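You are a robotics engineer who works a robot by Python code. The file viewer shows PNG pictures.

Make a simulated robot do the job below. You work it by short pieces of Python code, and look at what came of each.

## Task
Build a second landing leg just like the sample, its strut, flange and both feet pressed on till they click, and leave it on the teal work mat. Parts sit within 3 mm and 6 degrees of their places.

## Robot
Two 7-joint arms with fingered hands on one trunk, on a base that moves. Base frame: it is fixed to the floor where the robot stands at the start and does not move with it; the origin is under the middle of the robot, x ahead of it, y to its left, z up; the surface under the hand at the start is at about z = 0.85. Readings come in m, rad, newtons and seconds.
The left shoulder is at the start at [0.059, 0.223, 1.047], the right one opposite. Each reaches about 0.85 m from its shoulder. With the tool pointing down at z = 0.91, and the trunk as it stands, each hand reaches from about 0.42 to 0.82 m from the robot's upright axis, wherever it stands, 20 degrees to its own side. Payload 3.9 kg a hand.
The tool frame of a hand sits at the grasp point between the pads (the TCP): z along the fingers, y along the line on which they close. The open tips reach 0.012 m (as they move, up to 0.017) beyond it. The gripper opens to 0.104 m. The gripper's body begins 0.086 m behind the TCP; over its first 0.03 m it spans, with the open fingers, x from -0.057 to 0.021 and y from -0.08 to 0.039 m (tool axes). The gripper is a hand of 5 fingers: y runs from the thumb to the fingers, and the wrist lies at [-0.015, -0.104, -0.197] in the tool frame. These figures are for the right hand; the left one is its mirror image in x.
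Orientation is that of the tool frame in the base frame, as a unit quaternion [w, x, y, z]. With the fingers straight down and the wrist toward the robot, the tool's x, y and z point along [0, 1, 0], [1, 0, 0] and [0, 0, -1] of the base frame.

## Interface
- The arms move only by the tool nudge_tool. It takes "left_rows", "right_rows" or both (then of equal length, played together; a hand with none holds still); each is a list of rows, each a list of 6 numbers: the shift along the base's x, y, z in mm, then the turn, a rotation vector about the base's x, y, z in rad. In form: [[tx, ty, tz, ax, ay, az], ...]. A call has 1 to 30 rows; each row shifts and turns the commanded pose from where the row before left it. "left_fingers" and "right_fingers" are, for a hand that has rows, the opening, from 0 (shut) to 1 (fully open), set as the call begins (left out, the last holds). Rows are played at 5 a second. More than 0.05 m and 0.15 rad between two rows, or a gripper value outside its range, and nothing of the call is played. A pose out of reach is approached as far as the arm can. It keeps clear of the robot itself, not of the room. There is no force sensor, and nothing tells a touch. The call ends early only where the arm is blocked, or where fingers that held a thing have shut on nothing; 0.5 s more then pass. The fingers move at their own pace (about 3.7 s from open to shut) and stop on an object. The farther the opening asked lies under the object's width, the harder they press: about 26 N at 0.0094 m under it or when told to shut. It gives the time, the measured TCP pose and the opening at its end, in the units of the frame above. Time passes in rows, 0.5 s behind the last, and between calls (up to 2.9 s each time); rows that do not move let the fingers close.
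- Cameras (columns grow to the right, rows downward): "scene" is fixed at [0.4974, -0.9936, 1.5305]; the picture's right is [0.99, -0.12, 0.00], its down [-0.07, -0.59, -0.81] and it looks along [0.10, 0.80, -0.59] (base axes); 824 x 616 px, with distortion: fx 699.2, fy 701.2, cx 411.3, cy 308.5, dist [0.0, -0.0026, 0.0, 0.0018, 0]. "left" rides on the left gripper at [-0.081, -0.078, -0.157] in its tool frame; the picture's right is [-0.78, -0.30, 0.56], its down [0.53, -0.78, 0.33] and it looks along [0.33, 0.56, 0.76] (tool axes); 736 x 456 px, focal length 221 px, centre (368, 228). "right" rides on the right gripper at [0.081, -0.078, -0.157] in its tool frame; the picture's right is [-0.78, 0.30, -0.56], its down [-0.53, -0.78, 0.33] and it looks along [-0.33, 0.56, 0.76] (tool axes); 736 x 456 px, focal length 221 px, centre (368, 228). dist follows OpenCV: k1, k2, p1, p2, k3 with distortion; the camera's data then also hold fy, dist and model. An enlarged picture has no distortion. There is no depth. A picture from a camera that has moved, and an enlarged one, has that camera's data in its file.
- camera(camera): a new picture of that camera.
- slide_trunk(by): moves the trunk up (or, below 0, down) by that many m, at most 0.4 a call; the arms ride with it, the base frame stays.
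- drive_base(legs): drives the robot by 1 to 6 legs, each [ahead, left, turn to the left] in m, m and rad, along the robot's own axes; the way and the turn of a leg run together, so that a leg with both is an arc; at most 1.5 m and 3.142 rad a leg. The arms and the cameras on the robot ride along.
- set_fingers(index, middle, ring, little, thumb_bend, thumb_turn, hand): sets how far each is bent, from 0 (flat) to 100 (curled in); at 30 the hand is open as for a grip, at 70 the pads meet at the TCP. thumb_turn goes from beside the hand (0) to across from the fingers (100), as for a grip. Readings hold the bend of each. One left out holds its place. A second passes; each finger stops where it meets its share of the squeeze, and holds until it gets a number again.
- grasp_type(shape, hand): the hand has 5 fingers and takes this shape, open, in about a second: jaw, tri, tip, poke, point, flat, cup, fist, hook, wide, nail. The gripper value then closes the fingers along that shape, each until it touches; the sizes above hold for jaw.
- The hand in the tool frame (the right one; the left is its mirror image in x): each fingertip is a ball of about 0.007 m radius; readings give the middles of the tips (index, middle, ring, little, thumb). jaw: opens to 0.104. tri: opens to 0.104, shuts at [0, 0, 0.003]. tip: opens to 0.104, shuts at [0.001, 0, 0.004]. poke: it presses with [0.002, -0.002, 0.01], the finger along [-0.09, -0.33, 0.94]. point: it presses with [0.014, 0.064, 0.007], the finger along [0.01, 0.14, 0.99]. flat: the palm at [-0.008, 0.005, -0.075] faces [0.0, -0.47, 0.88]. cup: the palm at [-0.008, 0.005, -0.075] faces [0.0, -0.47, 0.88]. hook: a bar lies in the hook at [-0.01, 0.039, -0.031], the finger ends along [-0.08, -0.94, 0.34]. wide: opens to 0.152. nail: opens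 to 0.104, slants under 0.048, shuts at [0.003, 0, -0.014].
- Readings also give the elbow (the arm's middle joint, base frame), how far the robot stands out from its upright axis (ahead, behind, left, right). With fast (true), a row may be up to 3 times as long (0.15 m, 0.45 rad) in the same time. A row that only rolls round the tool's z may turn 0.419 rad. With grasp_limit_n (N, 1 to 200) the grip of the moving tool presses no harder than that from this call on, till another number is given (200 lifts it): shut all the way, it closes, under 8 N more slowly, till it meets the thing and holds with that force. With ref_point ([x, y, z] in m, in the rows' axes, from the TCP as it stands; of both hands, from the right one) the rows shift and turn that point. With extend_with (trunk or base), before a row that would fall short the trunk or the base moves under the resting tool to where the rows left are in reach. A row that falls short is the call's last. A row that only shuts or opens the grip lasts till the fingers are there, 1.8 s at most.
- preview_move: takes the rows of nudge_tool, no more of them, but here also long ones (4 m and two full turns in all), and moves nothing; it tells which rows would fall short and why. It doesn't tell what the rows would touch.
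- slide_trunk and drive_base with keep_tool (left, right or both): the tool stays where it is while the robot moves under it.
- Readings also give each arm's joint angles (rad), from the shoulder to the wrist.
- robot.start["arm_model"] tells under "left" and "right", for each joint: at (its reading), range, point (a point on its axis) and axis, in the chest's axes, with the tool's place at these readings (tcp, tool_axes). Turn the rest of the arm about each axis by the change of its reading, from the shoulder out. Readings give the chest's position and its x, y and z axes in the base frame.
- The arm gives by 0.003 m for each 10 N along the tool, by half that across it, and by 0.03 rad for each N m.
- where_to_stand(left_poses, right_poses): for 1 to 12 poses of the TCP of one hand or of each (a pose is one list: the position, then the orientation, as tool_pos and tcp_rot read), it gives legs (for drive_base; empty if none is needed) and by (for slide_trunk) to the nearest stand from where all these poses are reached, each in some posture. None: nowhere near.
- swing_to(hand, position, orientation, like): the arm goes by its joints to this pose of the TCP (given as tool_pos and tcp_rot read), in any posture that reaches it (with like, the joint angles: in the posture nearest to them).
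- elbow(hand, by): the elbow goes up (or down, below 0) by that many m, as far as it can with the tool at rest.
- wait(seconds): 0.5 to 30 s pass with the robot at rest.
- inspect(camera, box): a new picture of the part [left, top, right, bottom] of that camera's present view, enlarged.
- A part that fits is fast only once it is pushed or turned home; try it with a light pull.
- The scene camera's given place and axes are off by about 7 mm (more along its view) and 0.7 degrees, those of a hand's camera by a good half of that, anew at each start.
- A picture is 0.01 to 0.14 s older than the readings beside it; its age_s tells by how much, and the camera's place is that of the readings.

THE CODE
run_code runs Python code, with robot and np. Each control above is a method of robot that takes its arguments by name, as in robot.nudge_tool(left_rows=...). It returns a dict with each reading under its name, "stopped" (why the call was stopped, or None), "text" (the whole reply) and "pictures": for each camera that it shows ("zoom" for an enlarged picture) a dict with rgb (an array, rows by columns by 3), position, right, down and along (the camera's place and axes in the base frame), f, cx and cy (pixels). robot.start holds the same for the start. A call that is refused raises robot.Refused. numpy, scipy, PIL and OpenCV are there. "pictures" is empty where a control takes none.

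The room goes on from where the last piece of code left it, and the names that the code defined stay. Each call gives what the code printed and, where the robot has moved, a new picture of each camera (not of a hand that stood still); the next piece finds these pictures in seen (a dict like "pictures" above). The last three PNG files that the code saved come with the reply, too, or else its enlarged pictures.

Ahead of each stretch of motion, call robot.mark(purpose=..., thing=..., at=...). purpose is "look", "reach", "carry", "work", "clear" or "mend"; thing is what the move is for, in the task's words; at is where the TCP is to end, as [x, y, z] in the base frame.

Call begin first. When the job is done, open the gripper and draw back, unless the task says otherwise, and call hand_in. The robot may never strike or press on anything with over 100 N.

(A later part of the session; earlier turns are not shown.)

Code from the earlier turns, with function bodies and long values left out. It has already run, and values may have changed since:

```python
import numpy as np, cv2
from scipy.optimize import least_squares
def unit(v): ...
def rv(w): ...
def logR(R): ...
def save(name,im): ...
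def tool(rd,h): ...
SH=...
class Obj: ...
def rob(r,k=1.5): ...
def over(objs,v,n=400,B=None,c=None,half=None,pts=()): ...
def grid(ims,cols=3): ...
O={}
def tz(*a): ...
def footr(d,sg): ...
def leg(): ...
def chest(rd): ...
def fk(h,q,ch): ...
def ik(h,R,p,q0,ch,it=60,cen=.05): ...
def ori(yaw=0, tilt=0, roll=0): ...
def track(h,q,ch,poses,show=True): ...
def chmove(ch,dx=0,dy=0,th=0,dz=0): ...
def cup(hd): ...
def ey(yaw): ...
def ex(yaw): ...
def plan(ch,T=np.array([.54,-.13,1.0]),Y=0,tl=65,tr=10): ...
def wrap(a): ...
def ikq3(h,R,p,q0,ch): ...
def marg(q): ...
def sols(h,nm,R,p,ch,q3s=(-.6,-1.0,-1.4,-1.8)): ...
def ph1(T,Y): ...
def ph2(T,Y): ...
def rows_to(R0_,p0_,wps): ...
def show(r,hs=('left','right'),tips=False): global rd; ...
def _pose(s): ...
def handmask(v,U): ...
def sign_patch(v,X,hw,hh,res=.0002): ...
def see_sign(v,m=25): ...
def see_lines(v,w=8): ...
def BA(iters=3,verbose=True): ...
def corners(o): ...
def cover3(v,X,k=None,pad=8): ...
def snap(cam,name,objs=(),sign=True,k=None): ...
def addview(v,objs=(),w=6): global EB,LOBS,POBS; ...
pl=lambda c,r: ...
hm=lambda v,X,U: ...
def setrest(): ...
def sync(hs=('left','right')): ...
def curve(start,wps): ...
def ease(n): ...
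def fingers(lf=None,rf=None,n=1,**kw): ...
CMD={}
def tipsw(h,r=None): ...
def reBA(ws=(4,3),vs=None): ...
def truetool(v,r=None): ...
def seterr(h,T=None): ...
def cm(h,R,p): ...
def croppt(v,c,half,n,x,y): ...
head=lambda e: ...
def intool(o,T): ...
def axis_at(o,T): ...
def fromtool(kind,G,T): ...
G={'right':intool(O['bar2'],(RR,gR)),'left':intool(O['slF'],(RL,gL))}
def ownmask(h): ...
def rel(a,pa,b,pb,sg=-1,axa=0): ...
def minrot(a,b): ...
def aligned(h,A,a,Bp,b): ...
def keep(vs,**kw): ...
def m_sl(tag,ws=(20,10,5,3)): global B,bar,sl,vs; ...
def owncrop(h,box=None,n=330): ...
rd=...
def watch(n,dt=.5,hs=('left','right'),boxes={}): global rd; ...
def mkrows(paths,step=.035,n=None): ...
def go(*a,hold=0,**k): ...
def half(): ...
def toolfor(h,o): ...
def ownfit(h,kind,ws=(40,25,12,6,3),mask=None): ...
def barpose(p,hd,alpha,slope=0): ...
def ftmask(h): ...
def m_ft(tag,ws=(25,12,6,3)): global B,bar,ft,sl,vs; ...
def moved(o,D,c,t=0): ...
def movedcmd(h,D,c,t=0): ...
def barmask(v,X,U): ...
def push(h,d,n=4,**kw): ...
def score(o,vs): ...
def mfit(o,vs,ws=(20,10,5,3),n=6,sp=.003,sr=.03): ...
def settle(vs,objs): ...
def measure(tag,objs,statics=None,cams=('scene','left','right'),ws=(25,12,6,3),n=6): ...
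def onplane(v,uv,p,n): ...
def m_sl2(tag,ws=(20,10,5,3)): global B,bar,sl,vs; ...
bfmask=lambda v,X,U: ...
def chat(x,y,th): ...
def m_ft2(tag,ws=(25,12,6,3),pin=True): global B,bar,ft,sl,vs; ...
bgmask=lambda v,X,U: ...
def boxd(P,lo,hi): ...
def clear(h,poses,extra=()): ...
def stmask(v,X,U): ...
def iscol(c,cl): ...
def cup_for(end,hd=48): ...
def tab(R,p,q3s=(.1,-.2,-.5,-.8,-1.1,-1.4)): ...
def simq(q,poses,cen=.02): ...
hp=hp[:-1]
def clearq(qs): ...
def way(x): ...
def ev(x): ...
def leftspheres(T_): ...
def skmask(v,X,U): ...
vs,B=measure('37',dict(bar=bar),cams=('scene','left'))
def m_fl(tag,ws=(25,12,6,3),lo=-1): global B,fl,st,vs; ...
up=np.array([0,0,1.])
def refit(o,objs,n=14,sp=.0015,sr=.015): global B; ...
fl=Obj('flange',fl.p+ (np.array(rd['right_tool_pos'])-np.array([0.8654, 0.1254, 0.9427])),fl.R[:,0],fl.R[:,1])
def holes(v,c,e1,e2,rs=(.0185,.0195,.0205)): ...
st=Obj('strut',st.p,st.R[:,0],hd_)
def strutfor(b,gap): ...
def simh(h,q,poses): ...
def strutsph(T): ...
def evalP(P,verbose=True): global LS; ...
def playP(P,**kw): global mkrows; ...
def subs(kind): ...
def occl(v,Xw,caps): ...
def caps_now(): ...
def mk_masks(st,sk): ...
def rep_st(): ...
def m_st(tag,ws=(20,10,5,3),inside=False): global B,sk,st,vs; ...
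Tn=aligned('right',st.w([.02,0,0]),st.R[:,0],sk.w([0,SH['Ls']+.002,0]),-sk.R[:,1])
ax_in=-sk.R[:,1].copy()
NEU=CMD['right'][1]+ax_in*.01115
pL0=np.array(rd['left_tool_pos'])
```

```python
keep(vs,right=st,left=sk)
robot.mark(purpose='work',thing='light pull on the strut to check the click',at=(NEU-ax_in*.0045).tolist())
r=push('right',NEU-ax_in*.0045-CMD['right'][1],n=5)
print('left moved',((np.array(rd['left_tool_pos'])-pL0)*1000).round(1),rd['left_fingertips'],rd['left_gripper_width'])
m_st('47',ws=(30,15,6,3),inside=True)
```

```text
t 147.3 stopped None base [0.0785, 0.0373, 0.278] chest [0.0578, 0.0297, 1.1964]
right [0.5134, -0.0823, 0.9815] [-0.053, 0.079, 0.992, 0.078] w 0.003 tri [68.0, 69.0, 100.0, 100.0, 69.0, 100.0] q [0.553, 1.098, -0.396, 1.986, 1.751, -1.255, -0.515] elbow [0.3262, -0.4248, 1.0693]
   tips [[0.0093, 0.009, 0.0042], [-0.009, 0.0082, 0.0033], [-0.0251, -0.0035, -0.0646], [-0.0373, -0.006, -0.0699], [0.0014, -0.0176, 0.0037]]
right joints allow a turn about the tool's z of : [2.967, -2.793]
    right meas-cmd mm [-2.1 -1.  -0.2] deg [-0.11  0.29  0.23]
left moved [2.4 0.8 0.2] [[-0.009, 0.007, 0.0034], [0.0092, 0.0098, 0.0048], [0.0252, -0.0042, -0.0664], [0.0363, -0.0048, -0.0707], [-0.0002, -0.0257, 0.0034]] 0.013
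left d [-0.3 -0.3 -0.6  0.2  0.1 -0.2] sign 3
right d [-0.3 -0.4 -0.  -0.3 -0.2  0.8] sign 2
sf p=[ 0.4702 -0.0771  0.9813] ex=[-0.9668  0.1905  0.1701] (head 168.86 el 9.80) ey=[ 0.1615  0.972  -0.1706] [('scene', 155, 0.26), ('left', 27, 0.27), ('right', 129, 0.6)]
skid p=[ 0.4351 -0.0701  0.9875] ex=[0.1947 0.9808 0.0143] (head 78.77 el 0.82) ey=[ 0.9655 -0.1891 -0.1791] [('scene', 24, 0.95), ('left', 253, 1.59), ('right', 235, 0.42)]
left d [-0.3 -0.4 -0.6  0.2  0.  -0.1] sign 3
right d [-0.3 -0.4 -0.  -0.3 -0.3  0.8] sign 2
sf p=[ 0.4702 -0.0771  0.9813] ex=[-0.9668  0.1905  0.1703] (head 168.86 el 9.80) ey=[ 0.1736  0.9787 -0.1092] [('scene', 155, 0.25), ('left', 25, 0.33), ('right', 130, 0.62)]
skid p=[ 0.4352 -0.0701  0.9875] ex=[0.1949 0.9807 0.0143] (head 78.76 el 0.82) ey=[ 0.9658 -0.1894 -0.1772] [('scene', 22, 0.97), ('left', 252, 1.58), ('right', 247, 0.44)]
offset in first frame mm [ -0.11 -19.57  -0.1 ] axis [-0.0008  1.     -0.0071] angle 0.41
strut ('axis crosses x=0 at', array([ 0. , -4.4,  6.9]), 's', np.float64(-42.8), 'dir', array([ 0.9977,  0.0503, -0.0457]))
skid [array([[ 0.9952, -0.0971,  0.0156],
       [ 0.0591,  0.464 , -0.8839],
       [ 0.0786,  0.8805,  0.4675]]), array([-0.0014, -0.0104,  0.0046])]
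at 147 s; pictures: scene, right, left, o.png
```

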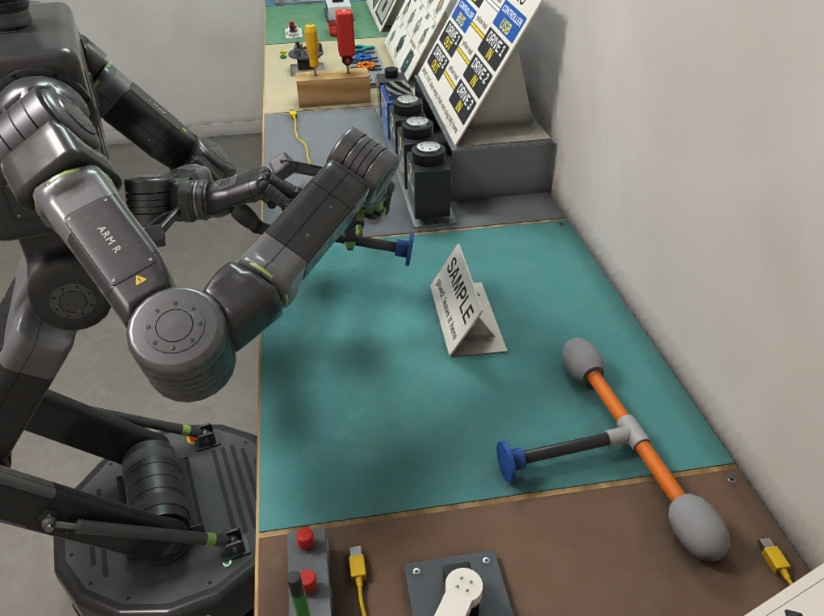

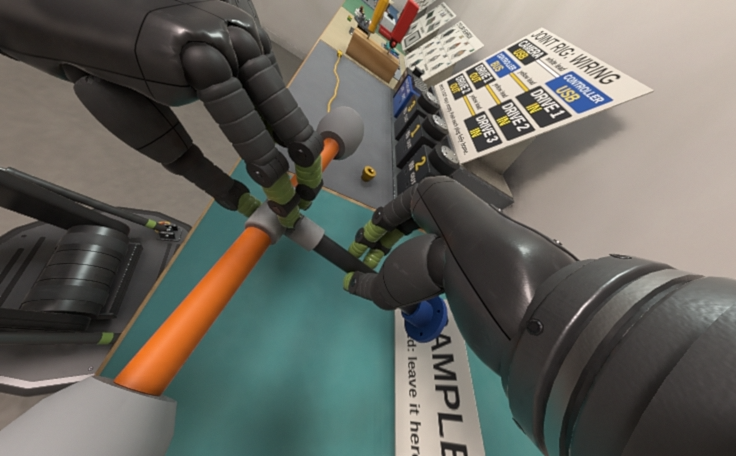

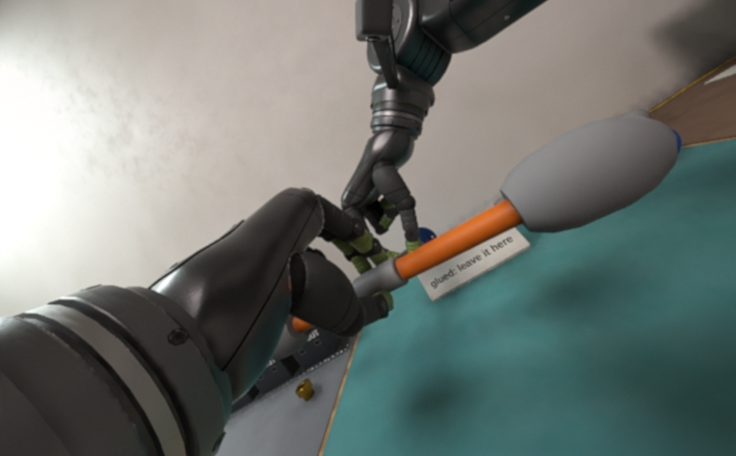

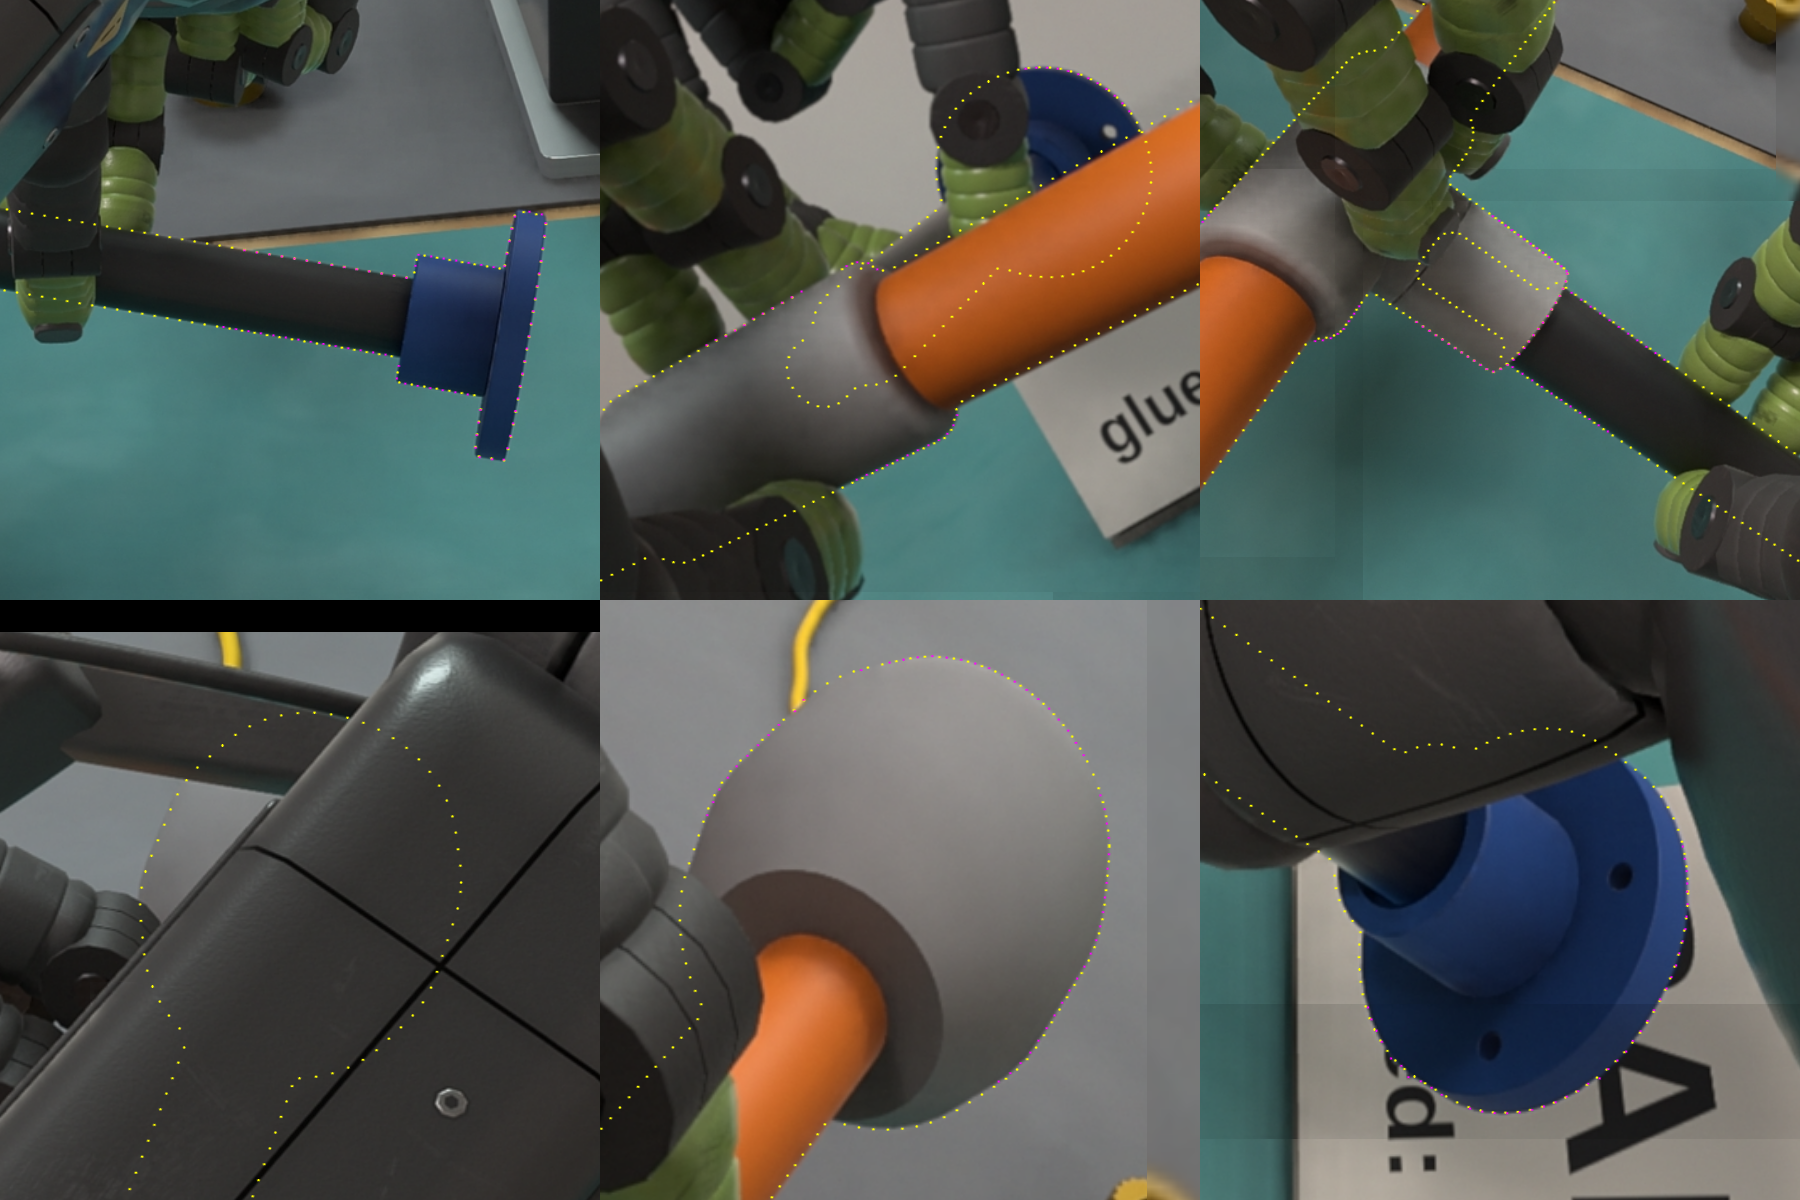

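```python
keep(vs,right=st,left=sk)
RL,pL=truetool(vs[1])
from PIL import Image, ImageDraw
r_=robot.camera(camera='scene');picS=r_['pictures']['scene']
r_=robot.camera(camera='right');picR=r_['pictures']['right']
def gridview(v,cam,c,half):
    X=np.array([c+half*np.array([i,j,k]) for i in(-1,1) for j in(-.3,.3) for k in(-.7,.7)])
    uv=v.px(X) if False else None
    return uv
import inspect as _i
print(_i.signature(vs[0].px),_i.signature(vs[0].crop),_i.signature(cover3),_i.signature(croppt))
print(vs[0].pr(pL[None]),vs[2].pr(pL[None]))
c=pL+RL@np.array([0,-.04,-.06])
pts=[pL+RL@np.array([0,y,z]) for y in np.arange(-.08,.001,.02) for z in np.arange(-.14,.001,.02)]
for v in (vs[0],vs[2]):
    try: cover3(v,np.array(pts))
    except Exception as e: print(e)
save('o.png',grid([over([],v,800,c=c,half=.1,pts=pts) for v in (vs[0],vs[2])],2))
print(hp.round(3))
```

```text
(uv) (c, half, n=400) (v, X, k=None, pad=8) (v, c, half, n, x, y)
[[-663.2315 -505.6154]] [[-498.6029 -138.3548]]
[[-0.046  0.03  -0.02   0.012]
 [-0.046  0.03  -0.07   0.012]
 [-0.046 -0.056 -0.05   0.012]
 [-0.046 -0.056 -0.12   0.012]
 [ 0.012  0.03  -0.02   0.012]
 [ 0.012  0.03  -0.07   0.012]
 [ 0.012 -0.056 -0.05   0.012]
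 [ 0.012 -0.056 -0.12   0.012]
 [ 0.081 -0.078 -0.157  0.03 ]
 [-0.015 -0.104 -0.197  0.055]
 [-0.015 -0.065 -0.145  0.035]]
at 147 s; pictures: o.png
```

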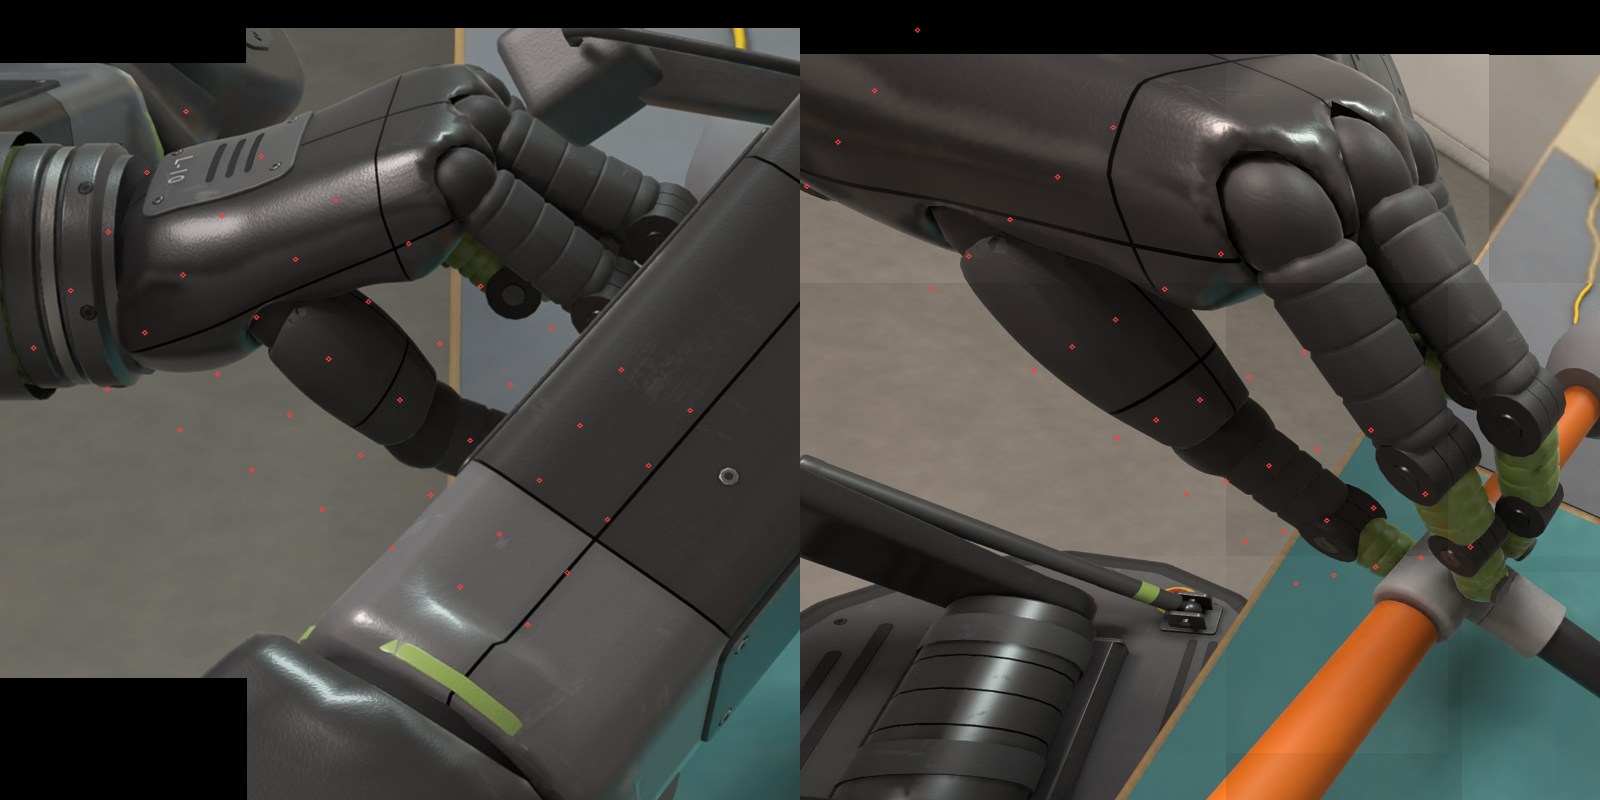

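```python
def rayc(v,x,y):
    uv=croppt(v,c,.1,800,x,y);r=v.ray(np.atleast_2d(uv)) 
    return r
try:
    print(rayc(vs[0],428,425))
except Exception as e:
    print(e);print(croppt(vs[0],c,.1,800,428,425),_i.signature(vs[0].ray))
def solvept(obs,x0=None):
    f=lambda X:np.concatenate([(v.pr((pL+RL@X)[None])[0]-np.ravel(croppt(v,c,.1,800,*xy))) for v,xy in obs]+([[1e5*(X[0]-x0)]] if x0 is not None else []))
    s=least_squares(f,[0,-.04,-.04]);return s.x,np.abs(s.fun).max()
mcp=solvept([(vs[0],(428,425)),(vs[2],(422,437))]);dip=solvept([(vs[2],(546,522))],0.)
print(mcp,dip)
teeT=G['left'][1]
for tau in(53,56,59,62):
    zr=np.array([0,np.sin(np.radians(tau)),-np.cos(np.radians(tau))])
    print(tau,[round((zr@(X-teeT)-r+.0252)*1000,1) for X,r in[(mcp[0],.0105),(dip[0],.008),(np.array([0,-.0262,.0034]),.007)]])
```

```text
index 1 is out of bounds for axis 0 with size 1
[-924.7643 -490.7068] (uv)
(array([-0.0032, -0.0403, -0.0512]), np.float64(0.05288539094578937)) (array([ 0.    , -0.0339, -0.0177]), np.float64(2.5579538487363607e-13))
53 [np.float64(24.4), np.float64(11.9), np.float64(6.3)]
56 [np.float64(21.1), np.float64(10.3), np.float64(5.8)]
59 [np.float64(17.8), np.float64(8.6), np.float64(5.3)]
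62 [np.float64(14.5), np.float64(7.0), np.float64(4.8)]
at 147 s; pictures: none, as the robot has not moved
```

```python
print([(k,o.p.round(4)) for k,o in O.items() if o.kind=='leg'])
sk0=O['sk45'];tg=barpose(np.array([.438,-.085,.8738]),79.6,0)
D=tg.R@sk0.R.T
Tn={'left':CMD['left'],'right':(CMD['right'][0],NEU)}
n=11;ss=(1-np.cos(np.pi*np.arange(1,n+1)/n))/2
P={h:[] for h in Tn}
for i,s in enumerate(ss):
    Di=rv(logR(D)*min(1,s*1.1));ci=sk0.p+(tg.p-sk0.p)*s
    for h,(R_,p_) in Tn.items():
        p_=p_+(CMD[h][1]-p_)*max(0,1-(i+1)/2)
        P[h].append((Di@R_,ci+Di@(p_-sk0.p)))
playP(P,dry=True)
robot.mark(purpose='carry',thing='landing leg onto the teal work mat',at=P['right'][-1][1].tolist())
r=playP(P,tips=True)
m_st('48',ws=(30,15,6,3),inside=True)
print('feet z',sk.w([.141,0,0]).round(4),sk.w([-.141,0,0]).round(4),'flange',st.w([-.133,0,0]).round(4))
```

```text
[]
11 rows every row is in reach
left fingertips at the last pose, as now bent (base frame): [[0.446, -0.093, 0.889], [0.449, -0.075, 0.89], [0.382, -0.052, 0.911], [0.379, -0.04, 0.912], [0.43, -0.083, 0.86]]
right fingertips at the last pose, as now bent (base frame): [[0.509, -0.085, 0.877], [0.527, -0.089, 0.878], [0.536, -0.112, 0.945], [0.547, -0.116, 0.951], [0.513, -0.112, 0.874]]
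t 150.6 stopped None base [0.0785, 0.0373, 0.278] chest [0.0563, 0.0306, 1.1976]
left [0.4407, -0.0839, 0.8839] [0.382, 0.636, 0.581, 0.337] w 0.0131 tri [69.0, 69.0, 100.0, 100.0, 55.0, 100.0] q [0.379, -0.061, -1.623, 1.587, -1.349, -1.269, 1.576] elbow [0.1514, 0.2499, 0.8908]
   tips [[-0.0095, 0.006, 0.0044], [0.0084, 0.0076, 0.0041], [0.0252, -0.0042, -0.0664], [0.0363, -0.0048, -0.0707], [-0.0002, -0.0257, 0.0034]]
right [0.5153, -0.0977, 0.8811] [0.034, 0.076, 0.995, 0.063] w 0.004 tri [68.0, 69.0, 100.0, 100.0, 68.0, 100.0] q [0.264, 1.122, -0.412, 2.002, 1.553, -0.963, -0.726] elbow [0.2875, -0.4359, 1.0545]
   tips [[0.0093, 0.009, 0.0042], [-0.0091, 0.0075, 0.0051], [-0.0251, -0.0035, -0.0646], [-0.0373, -0.006, -0.0699], [0.0003, -0.017, 0.0042]]
Traceback (most recent call last):
  File "code111", line 14, in <module>
    r=playP(P,tips=True)
  File "code100", line 4, in playP
    try: return go(**{h:[w[-1]] for h,w in P.items()},**kw)
                ~~^^^^^^^^^^^^^^^^^^^^^^^^^^^^^^^^^^^^^^^^^
  File "code37", line 8, in go
    try: return _go(*a,**k)
                ~~~^^^^^^^^
  File "code13", line 10, in show
    if k not in s and k!='pictures': print(k,':',r[k])
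       ^^^^^^^^^^
TypeError: argument of type 'numpy.float64' is not iterable
at 151 s; pictures: scene, right, left
```

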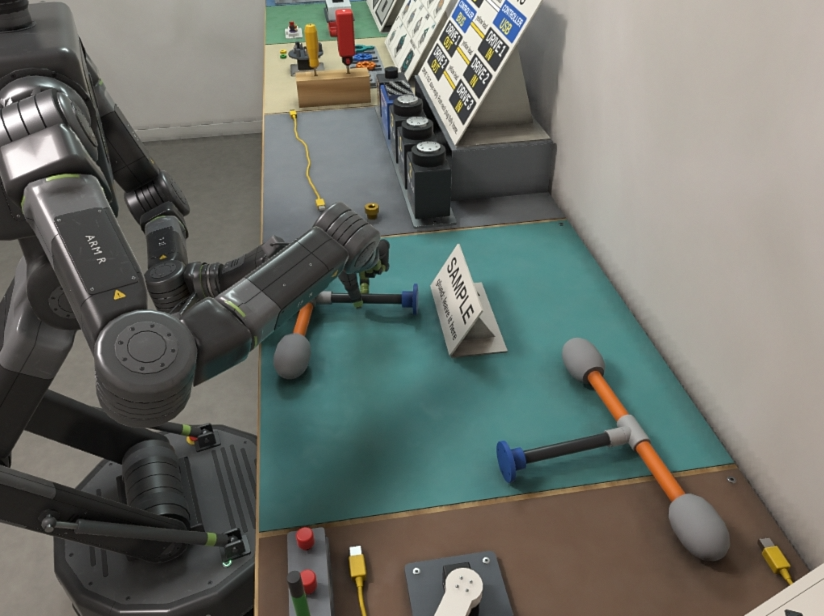

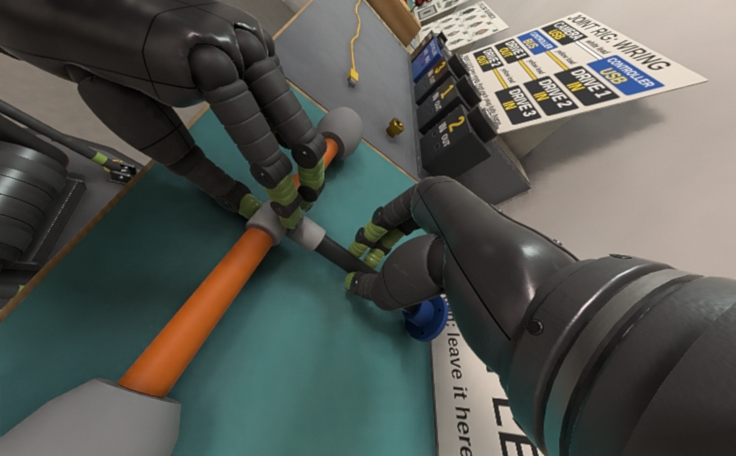

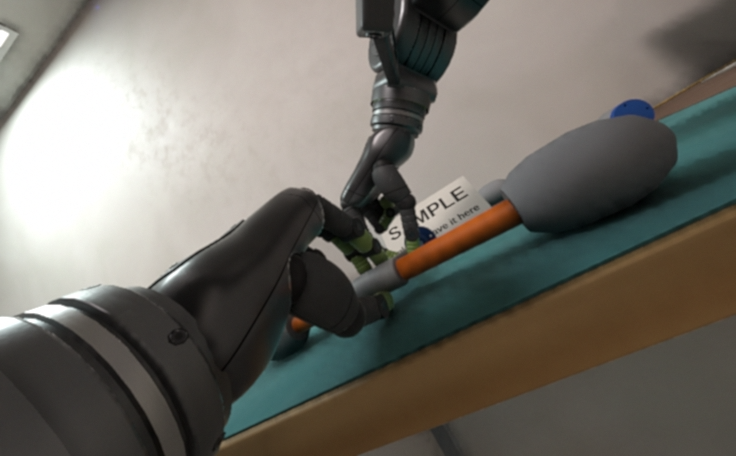

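```python
s=robot.start
print(rd['t'],[(CMD[h][1]-P[h][-1][1]).round(5) for h in P])
if rd['t']<150:
    rd=robot.camera(camera='scene');print(rd.get('t'),rd.get('left_tool_pos'))
for h in P: CMD[h]=P[h][-1]
for h in P: print(h,((np.array(rd[h+'_tool_pos'])-CMD[h][1])*1000).round(1))
m_st('48',ws=(30,15,6,3),inside=True)
print('feet z',sk.w([.141,0,0]).round(4),sk.w([-.141,0,0]).round(4),'flange',st.w([-.133,0,0]).round(4))
print([(k,o.kind,o.p.round(4)) for k,o in list(O.items())[:10]])
```

```text
150.6 [array([0., 0., 0.]), array([0., 0., 0.])]
left [ 2.1 -1.9 -1.5]
right [-0.5 -3.   0.3]
left d [-0.6  0.9 -0.  -1.8 -1.   0.5] sign 3
right d [-0.8 -0.1  0.3  0.4 -1.1  0.6] sign 1
sf p=[ 0.4744 -0.0913  0.8734] ex=[-0.9817  0.1903 -0.0086] (head 169.03 el -0.49) ey=[ 0.1893  0.9696 -0.1548] [('scene', 151, 0.25), ('left', 34, 0.23), ('right', 135, 0.49)]
skid p=[ 0.4384 -0.085   0.8737] ex=[ 0.1859  0.9826 -0.0004] (head 79.29 el -0.03) ey=[ 0.9825 -0.1859  0.0104] [('scene', 137, 0.51), ('left', 156, 0.56), ('right', 254, 0.64)]
left d [-0.6  0.9 -0.  -1.8 -1.   0.5] sign 3
right d [-0.8 -0.1  0.3  0.4 -1.1  0.6] sign 1
sf p=[ 0.4744 -0.0913  0.8734] ex=[-0.9817  0.1904 -0.0086] (head 169.03 el -0.49) ey=[ 0.1813  0.9189 -0.3505] [('scene', 150, 0.25), ('left', 35, 0.21), ('right', 135, 0.49)]
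skid p=[ 0.4384 -0.085   0.8737] ex=[ 0.1859  0.9826 -0.0004] (head 79.29 el -0.02) ey=[ 0.9825 -0.1859  0.0105] [('scene', 137, 0.51), ('left', 153, 0.54), ('right', 254, 0.61)]
offset in first frame mm [  0.65 -19.21   0.63] axis [-0.0046  1.      0.0019] angle 0.28
strut ('axis crosses x=0 at', array([ 0. , -2.4,  6.4]), 's', np.float64(-41.0), 'dir', array([ 0.9982,  0.0415, -0.043 ]))
skid [array([[ 0.9959, -0.0896,  0.0139],
       [ 0.0561,  0.4889, -0.8705],
       [ 0.0712,  0.8677,  0.4919]]), array([-0.0024, -0.0093,  0.0032])]
feet z [0.4646 0.0535 0.8736] [ 0.4122 -0.2235  0.8737] flange [ 0.605  -0.1166  0.8745]
[('bar', 'bar', array([ 0.4339, -0.1913,  0.8616])), ('strut', 'strut', array([ 0.4197, -0.405 ,  0.8573])), ('slN', 'sleeve', array([ 0.5716, -0.485 ,  0.8583])), ('slF', 'sleeve', array([0.7927, 0.0432, 0.8582])), ('flange', 'flange', array([0.8629, 0.1319, 0.8494])), ('ftN', 'foot', array([0.4729, 0.059 , 0.8738])), ('ftF', 'foot', array([ 0.7897, -0.0922,  0.8735])), ('sample', 'sample', array([ 0.8379, -0.4341,  0.8735])), ('bar2', 'bar', array([ 0.5011, -0.2531,  0.8615])), ('bar4', 'bar', array([ 0.5224, -0.2   ,  0.9347]))]
at 151 s; pictures: o.png
```

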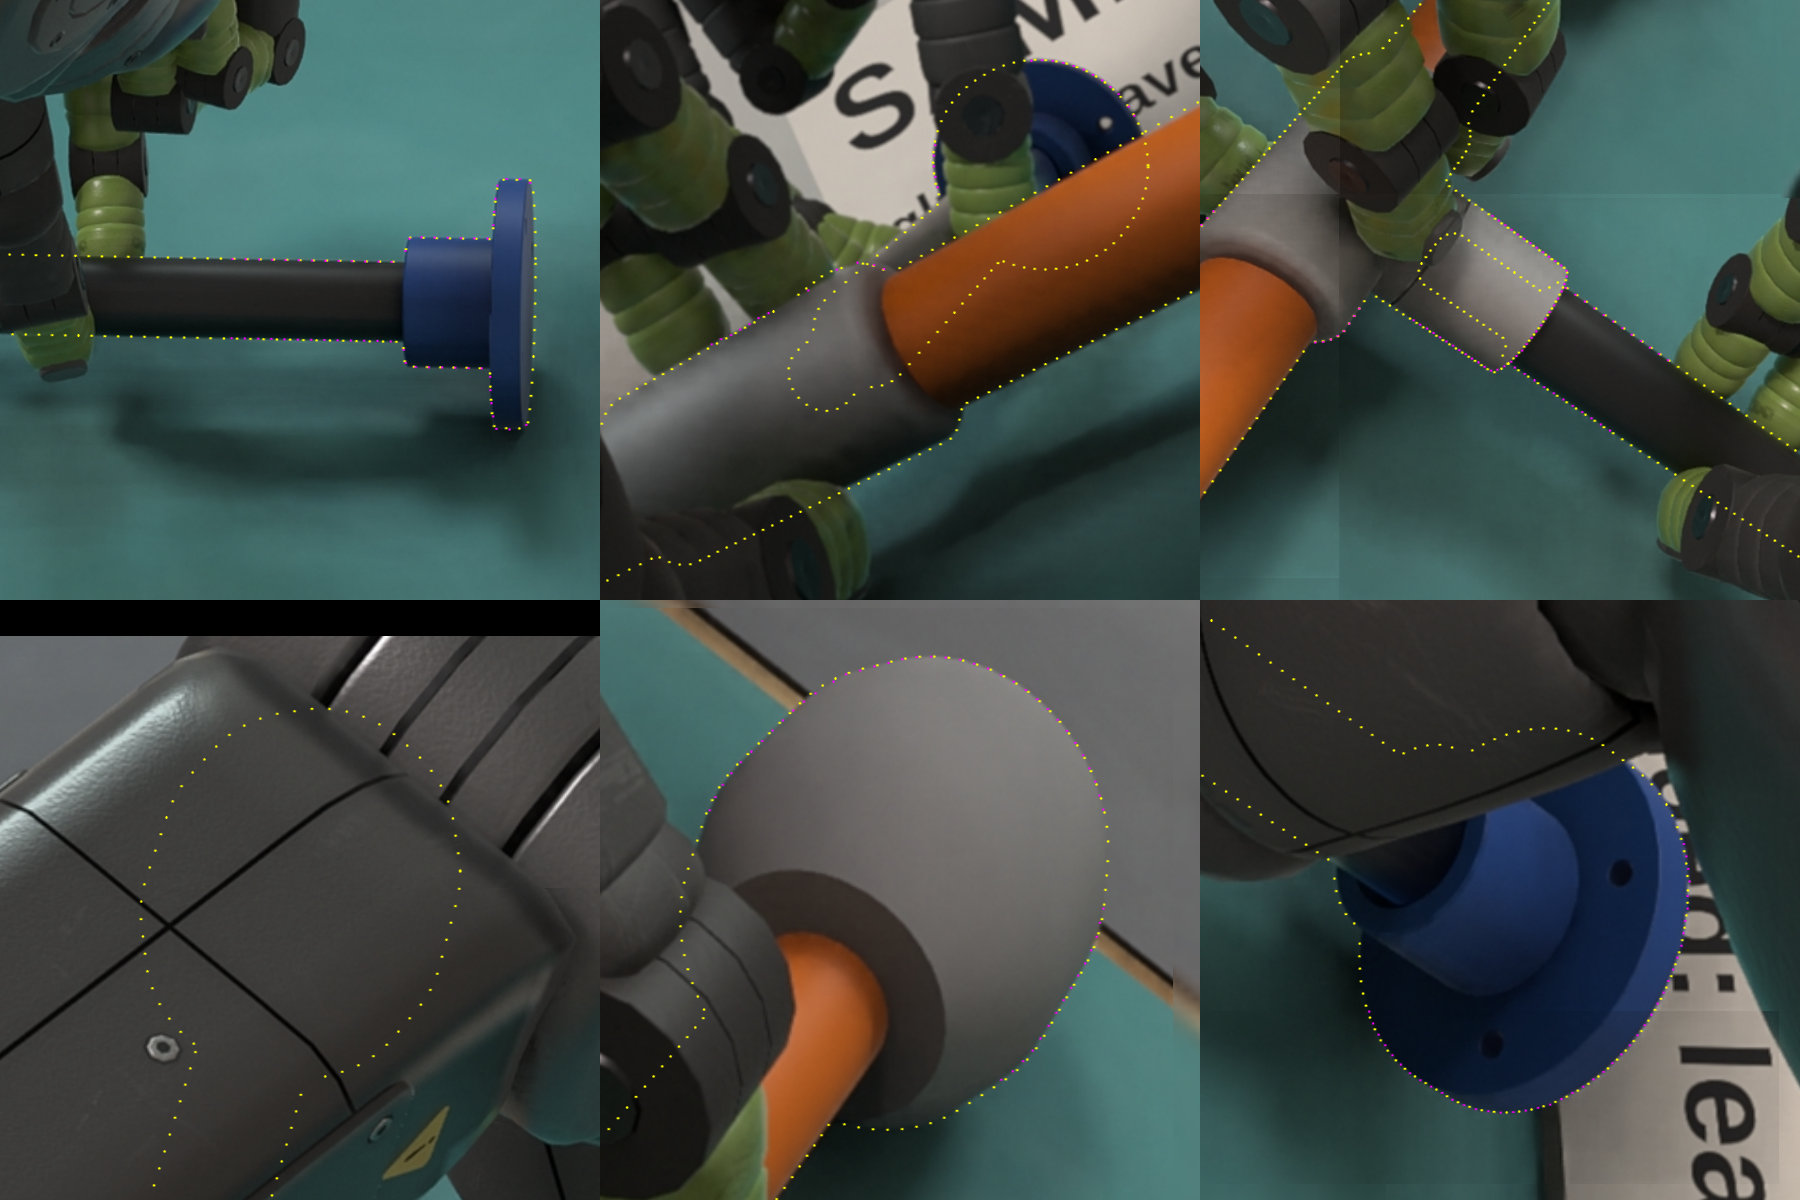

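```python
keep(vs,right=st,left=sk);seterr('right',truetool(vs[2]))
Rr,pr_=truetool(vs[2])
dl=Rr@np.array([.981,.192,0]);dyaw=np.radians(head(st.R[:,0])-head(dl));dyaw=(dyaw+np.pi)%(2*np.pi)-np.pi
Rn=rv(up*dyaw)@Rr;print(np.degrees(dyaw))
pn=st.w([-.119,0,0])-Rn@np.array([-.0045,0,.0065])
Tn=cm('right',Rn,pn)
X=hp[:,:3]@Rn.T+pn
print(X.round(3))
go(right=[Tn],n=7,dry=True)
robot.mark(purpose='reach',thing='flange, for a light pull',at=Tn[1].tolist())
r=go(right=[Tn],rf=.30,hold=3,n=7,tips=True)
def m_rest(tag,ws=(12,6,3)):
    global st,sk,fl,vs,B
    st=Obj('sf',st.p,st.R[:,0],st.R[:,1]);sk=Obj('skid',sk.p,sk.R[:,0],sk.R[:,1]);mk_masks(st,sk)
    m0=st.mask;cp=caps_now()
    tp_=[tool(rd,'right')[1]+tool(rd,'right')[0]@np.array(rd['right_fingertips'][j]) for j in(0,1,4)]
    cp2=[(t_,t_+up*.06,.011) for t_ in tp_]
    st.mask=lambda v,X,U:(X[:,0]<-.002)&(handmask(v,U) if v.cam=='right' else m0(v,X,U) if v.cam=='left' else ~occl(v,X@st.R.T+st.p,cp))&~occl(v,X@st.R.T+st.p,cp2)
    vs,B=measure(tag,dict(st=st,sk=sk),ws=ws)
    mfit(st,vs,(8,5,3),5,.001,.01);refit(sk,[st,sk],n=4)
    rel(sk,[0,0,0],st,[-SH['dB'],0,0],-1,1)
    Rr,pr_=truetool(vs[2])
    print('R tips in strut frame',[((st.R.T@(pr_+Rr@np.array(rd['right_fingertips'][j])-st.p))*1000).round(1) for j in(0,1,4)])
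    save('o.png',grid([over([st,sk],v,600,B=B,c=st.w([-.11,0,0]),half=.055) for v in vs]))
m_rest('49')
```

```text
err right [-1.3 -2.8 -0.5] [-0.11 -0.25 -0.07]
8.946137095375493
[[ 0.631 -0.088  0.907]
 [ 0.628 -0.094  0.956]
 [ 0.63  -0.177  0.925]
 [ 0.626 -0.186  0.995]
 [ 0.573 -0.088  0.904]
 [ 0.57  -0.094  0.953]
 [ 0.572 -0.177  0.922]
 [ 0.568 -0.186  0.991]
 [ 0.497 -0.213  1.021]
 [ 0.591 -0.244  1.063]
 [ 0.594 -0.198  1.016]]
7 rows every row is in reach
right fingertips at the last pose, as now bent (base frame): [[0.579, -0.104, 0.877], [0.597, -0.105, 0.877], [0.61, -0.126, 0.945], [0.621, -0.128, 0.951], [0.588, -0.13, 0.874]]
t 154.0 stopped None base [0.0785, 0.0373, 0.278] chest [0.0573, 0.031, 1.1968]
right [0.5881, -0.1131, 0.8815] [0.025, -0.003, 0.997, 0.068] w 0.0303 tri [58.0, 58.0, 95.0, 96.0, 58.0, 100.0] q [0.529, 0.958, -0.469, 1.618, 1.688, -1.244, -1.079] elbow [0.3332, -0.3924, 1.0341]
   tips [[0.0091, 0.0215, 0.0042], [-0.0093, 0.0223, 0.0043], [-0.0249, -0.0073, -0.0567], [-0.0367, -0.0083, -0.0618], [-0.0004, -0.0239, 0.003]]
right joints allow a turn about the tool's z of : [2.443, -2.269]
    right meas-cmd mm [ 0.4 -1.1  0.4] deg [0.19 0.12 0.08]
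left d [-1.  -0.3  0.1  0.4 -1.5 -0.3] sign 2
right d [-0.3 -0.3 -0.2  0.2 -0.5  0. ] sign 0
sf p=[ 0.4729 -0.0921  0.8748] ex=[-0.9844  0.1757  0.0041] (head 169.88 el 0.23) ey=[ 0.1692  0.9535 -0.2494] [('scene', 57, 0.42), ('left', 20, 1.23), ('right', 203, 0.81)]
skid p=[ 0.4391 -0.0844  0.8733] ex=[ 0.1841  0.9829 -0.0011] (head 79.39 el -0.06) ey=[ 0.9829 -0.1841 -0.008 ] [('scene', 106, 0.47), ('left', 158, 0.6), ('right', 218, 0.47)]
left d [-1.  -0.3  0.1  0.4 -1.5 -0.4] sign 2
right d [-0.3 -0.3 -0.3  0.2 -0.5  0.1] sign 0
sf p=[ 0.4729 -0.0925  0.8752] ex=[-0.9847  0.1741  0.0066] (head 169.97 el 0.38) ey=[ 0.1732  0.9822 -0.0734] [('scene', 58, 0.33), ('left', 20, 1.24), ('right', 203, 0.44)]
skid p=[ 0.4391 -0.0844  0.8733] ex=[ 0.1841  0.9829 -0.0011] (head 79.39 el -0.06) ey=[ 0.9829 -0.1841 -0.0075] [('scene', 108, 0.48), ('left', 155, 0.57), ('right', 218, 0.42)]
offset in first frame mm [ -0.35 170.49  -2.34] axis [ 0.0102  0.9999 -0.001 ] angle 0.59
R tips in strut frame [array([-103.6,   19.1,   -6.7]), array([-121.6,   23.1,   -8.1]), array([-121.3,  -23.2,    0.8])]
at 154 s; pictures: scene, right, o.png
```

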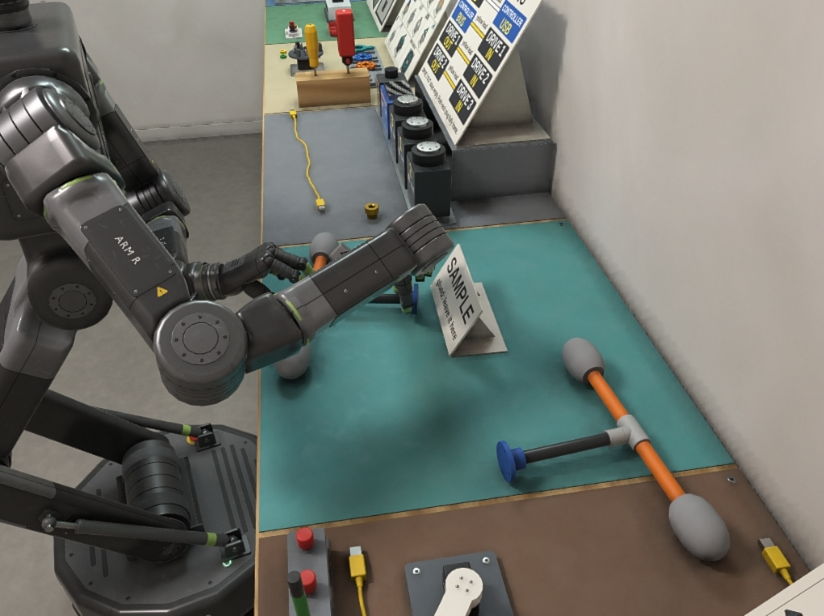

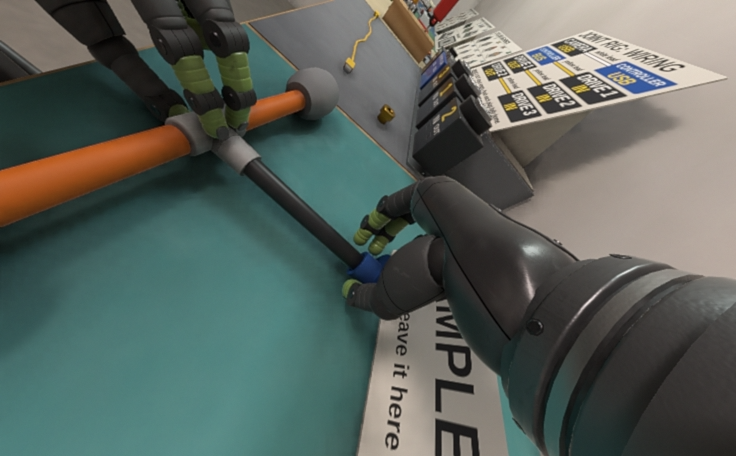

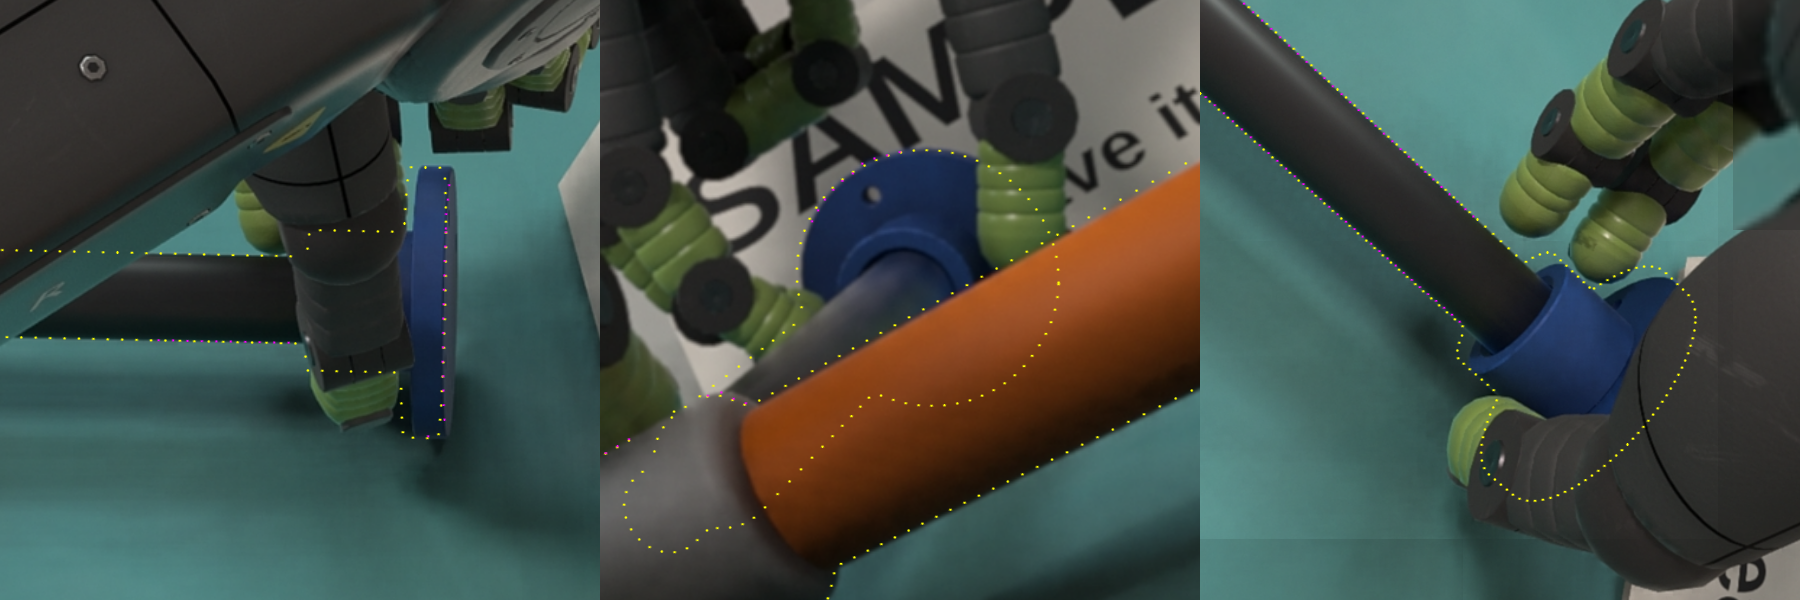

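```python
vsA=vs;skA=sk;pL1=np.array(rd['left_tool_pos'])
dout=unit(sk.R[:,1]*[1,1,0])
robot.mark(purpose='work',thing='light pull on the flange to check the click',at=(CMD['right'][1]+dout*.009).tolist())
r=push('right',dout*.009,n=4)
print('left moved',((np.array(rd['left_tool_pos'])-pL1)*1000).round(1))
sk=Obj('skid',sk.p+dout*.002,sk.R[:,0],sk.R[:,1]);mk_masks(st,sk)
def seated(k): return Obj('sf',k.w([0,.0363,0]),-k.R[:,1],k.R[:,0])
vs,B=measure('50',dict(sk=sk),ws=(15,8,3))
for v in vs: cover3(v,np.array([sk.w([x,y,z]) for x in(-.03,.03) for y in(.04,.19) for z in(-.03,.03)]))
print('tee moved',((sk.p-skA.p)*1000).round(2))
save('o.png',grid([over([seated(k),k],v,600,c=skA.w([0,.15,0]),half=.045) for k,V in((skA,vsA),(sk,vs)) for v in V]))
```

```text
t 155.2 stopped None base [0.0785, 0.0373, 0.278] chest [0.0571, 0.0311, 1.1968]
right [0.5962, -0.1145, 0.8786] [0.024, -0.003, 0.997, 0.068] w 0.0304 tri [58.0, 57.0, 95.0, 96.0, 59.0, 100.0] q [0.552, 0.942, -0.476, 1.581, 1.686, -1.264, -1.094] elbow [0.3392, -0.3891, 1.0338]
   tips [[0.0091, 0.0215, 0.0042], [-0.0085, 0.023, 0.0041], [-0.0249, -0.0073, -0.0567], [-0.0367, -0.0083, -0.0618], [0.0015, -0.0225, 0.0028]]
right joints allow a turn about the tool's z of : [2.443, -2.269]
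    right meas-cmd mm [-0.3 -0.9 -2.5] deg [0.18 0.24 0.09]
left moved [1.3 0.9 0.7]
left d [-0.2 -0.  -0.1 -0.2 -0.2 -0.5] sign 2
right d [ 0.   0.   0.1 -0.2  0.  -0. ] sign 0
skid p=[ 0.441  -0.0845  0.8736] ex=[ 0.1828  0.9832 -0.0016] (head 79.47 el -0.09) ey=[ 0.9831 -0.1828 -0.0075] [('scene', 109, 0.46), ('left', 167, 0.66), ('right', 206, 0.47)]
tee moved [ 1.92 -0.07  0.33]
at 155 s; pictures: scene, right, o.png
```

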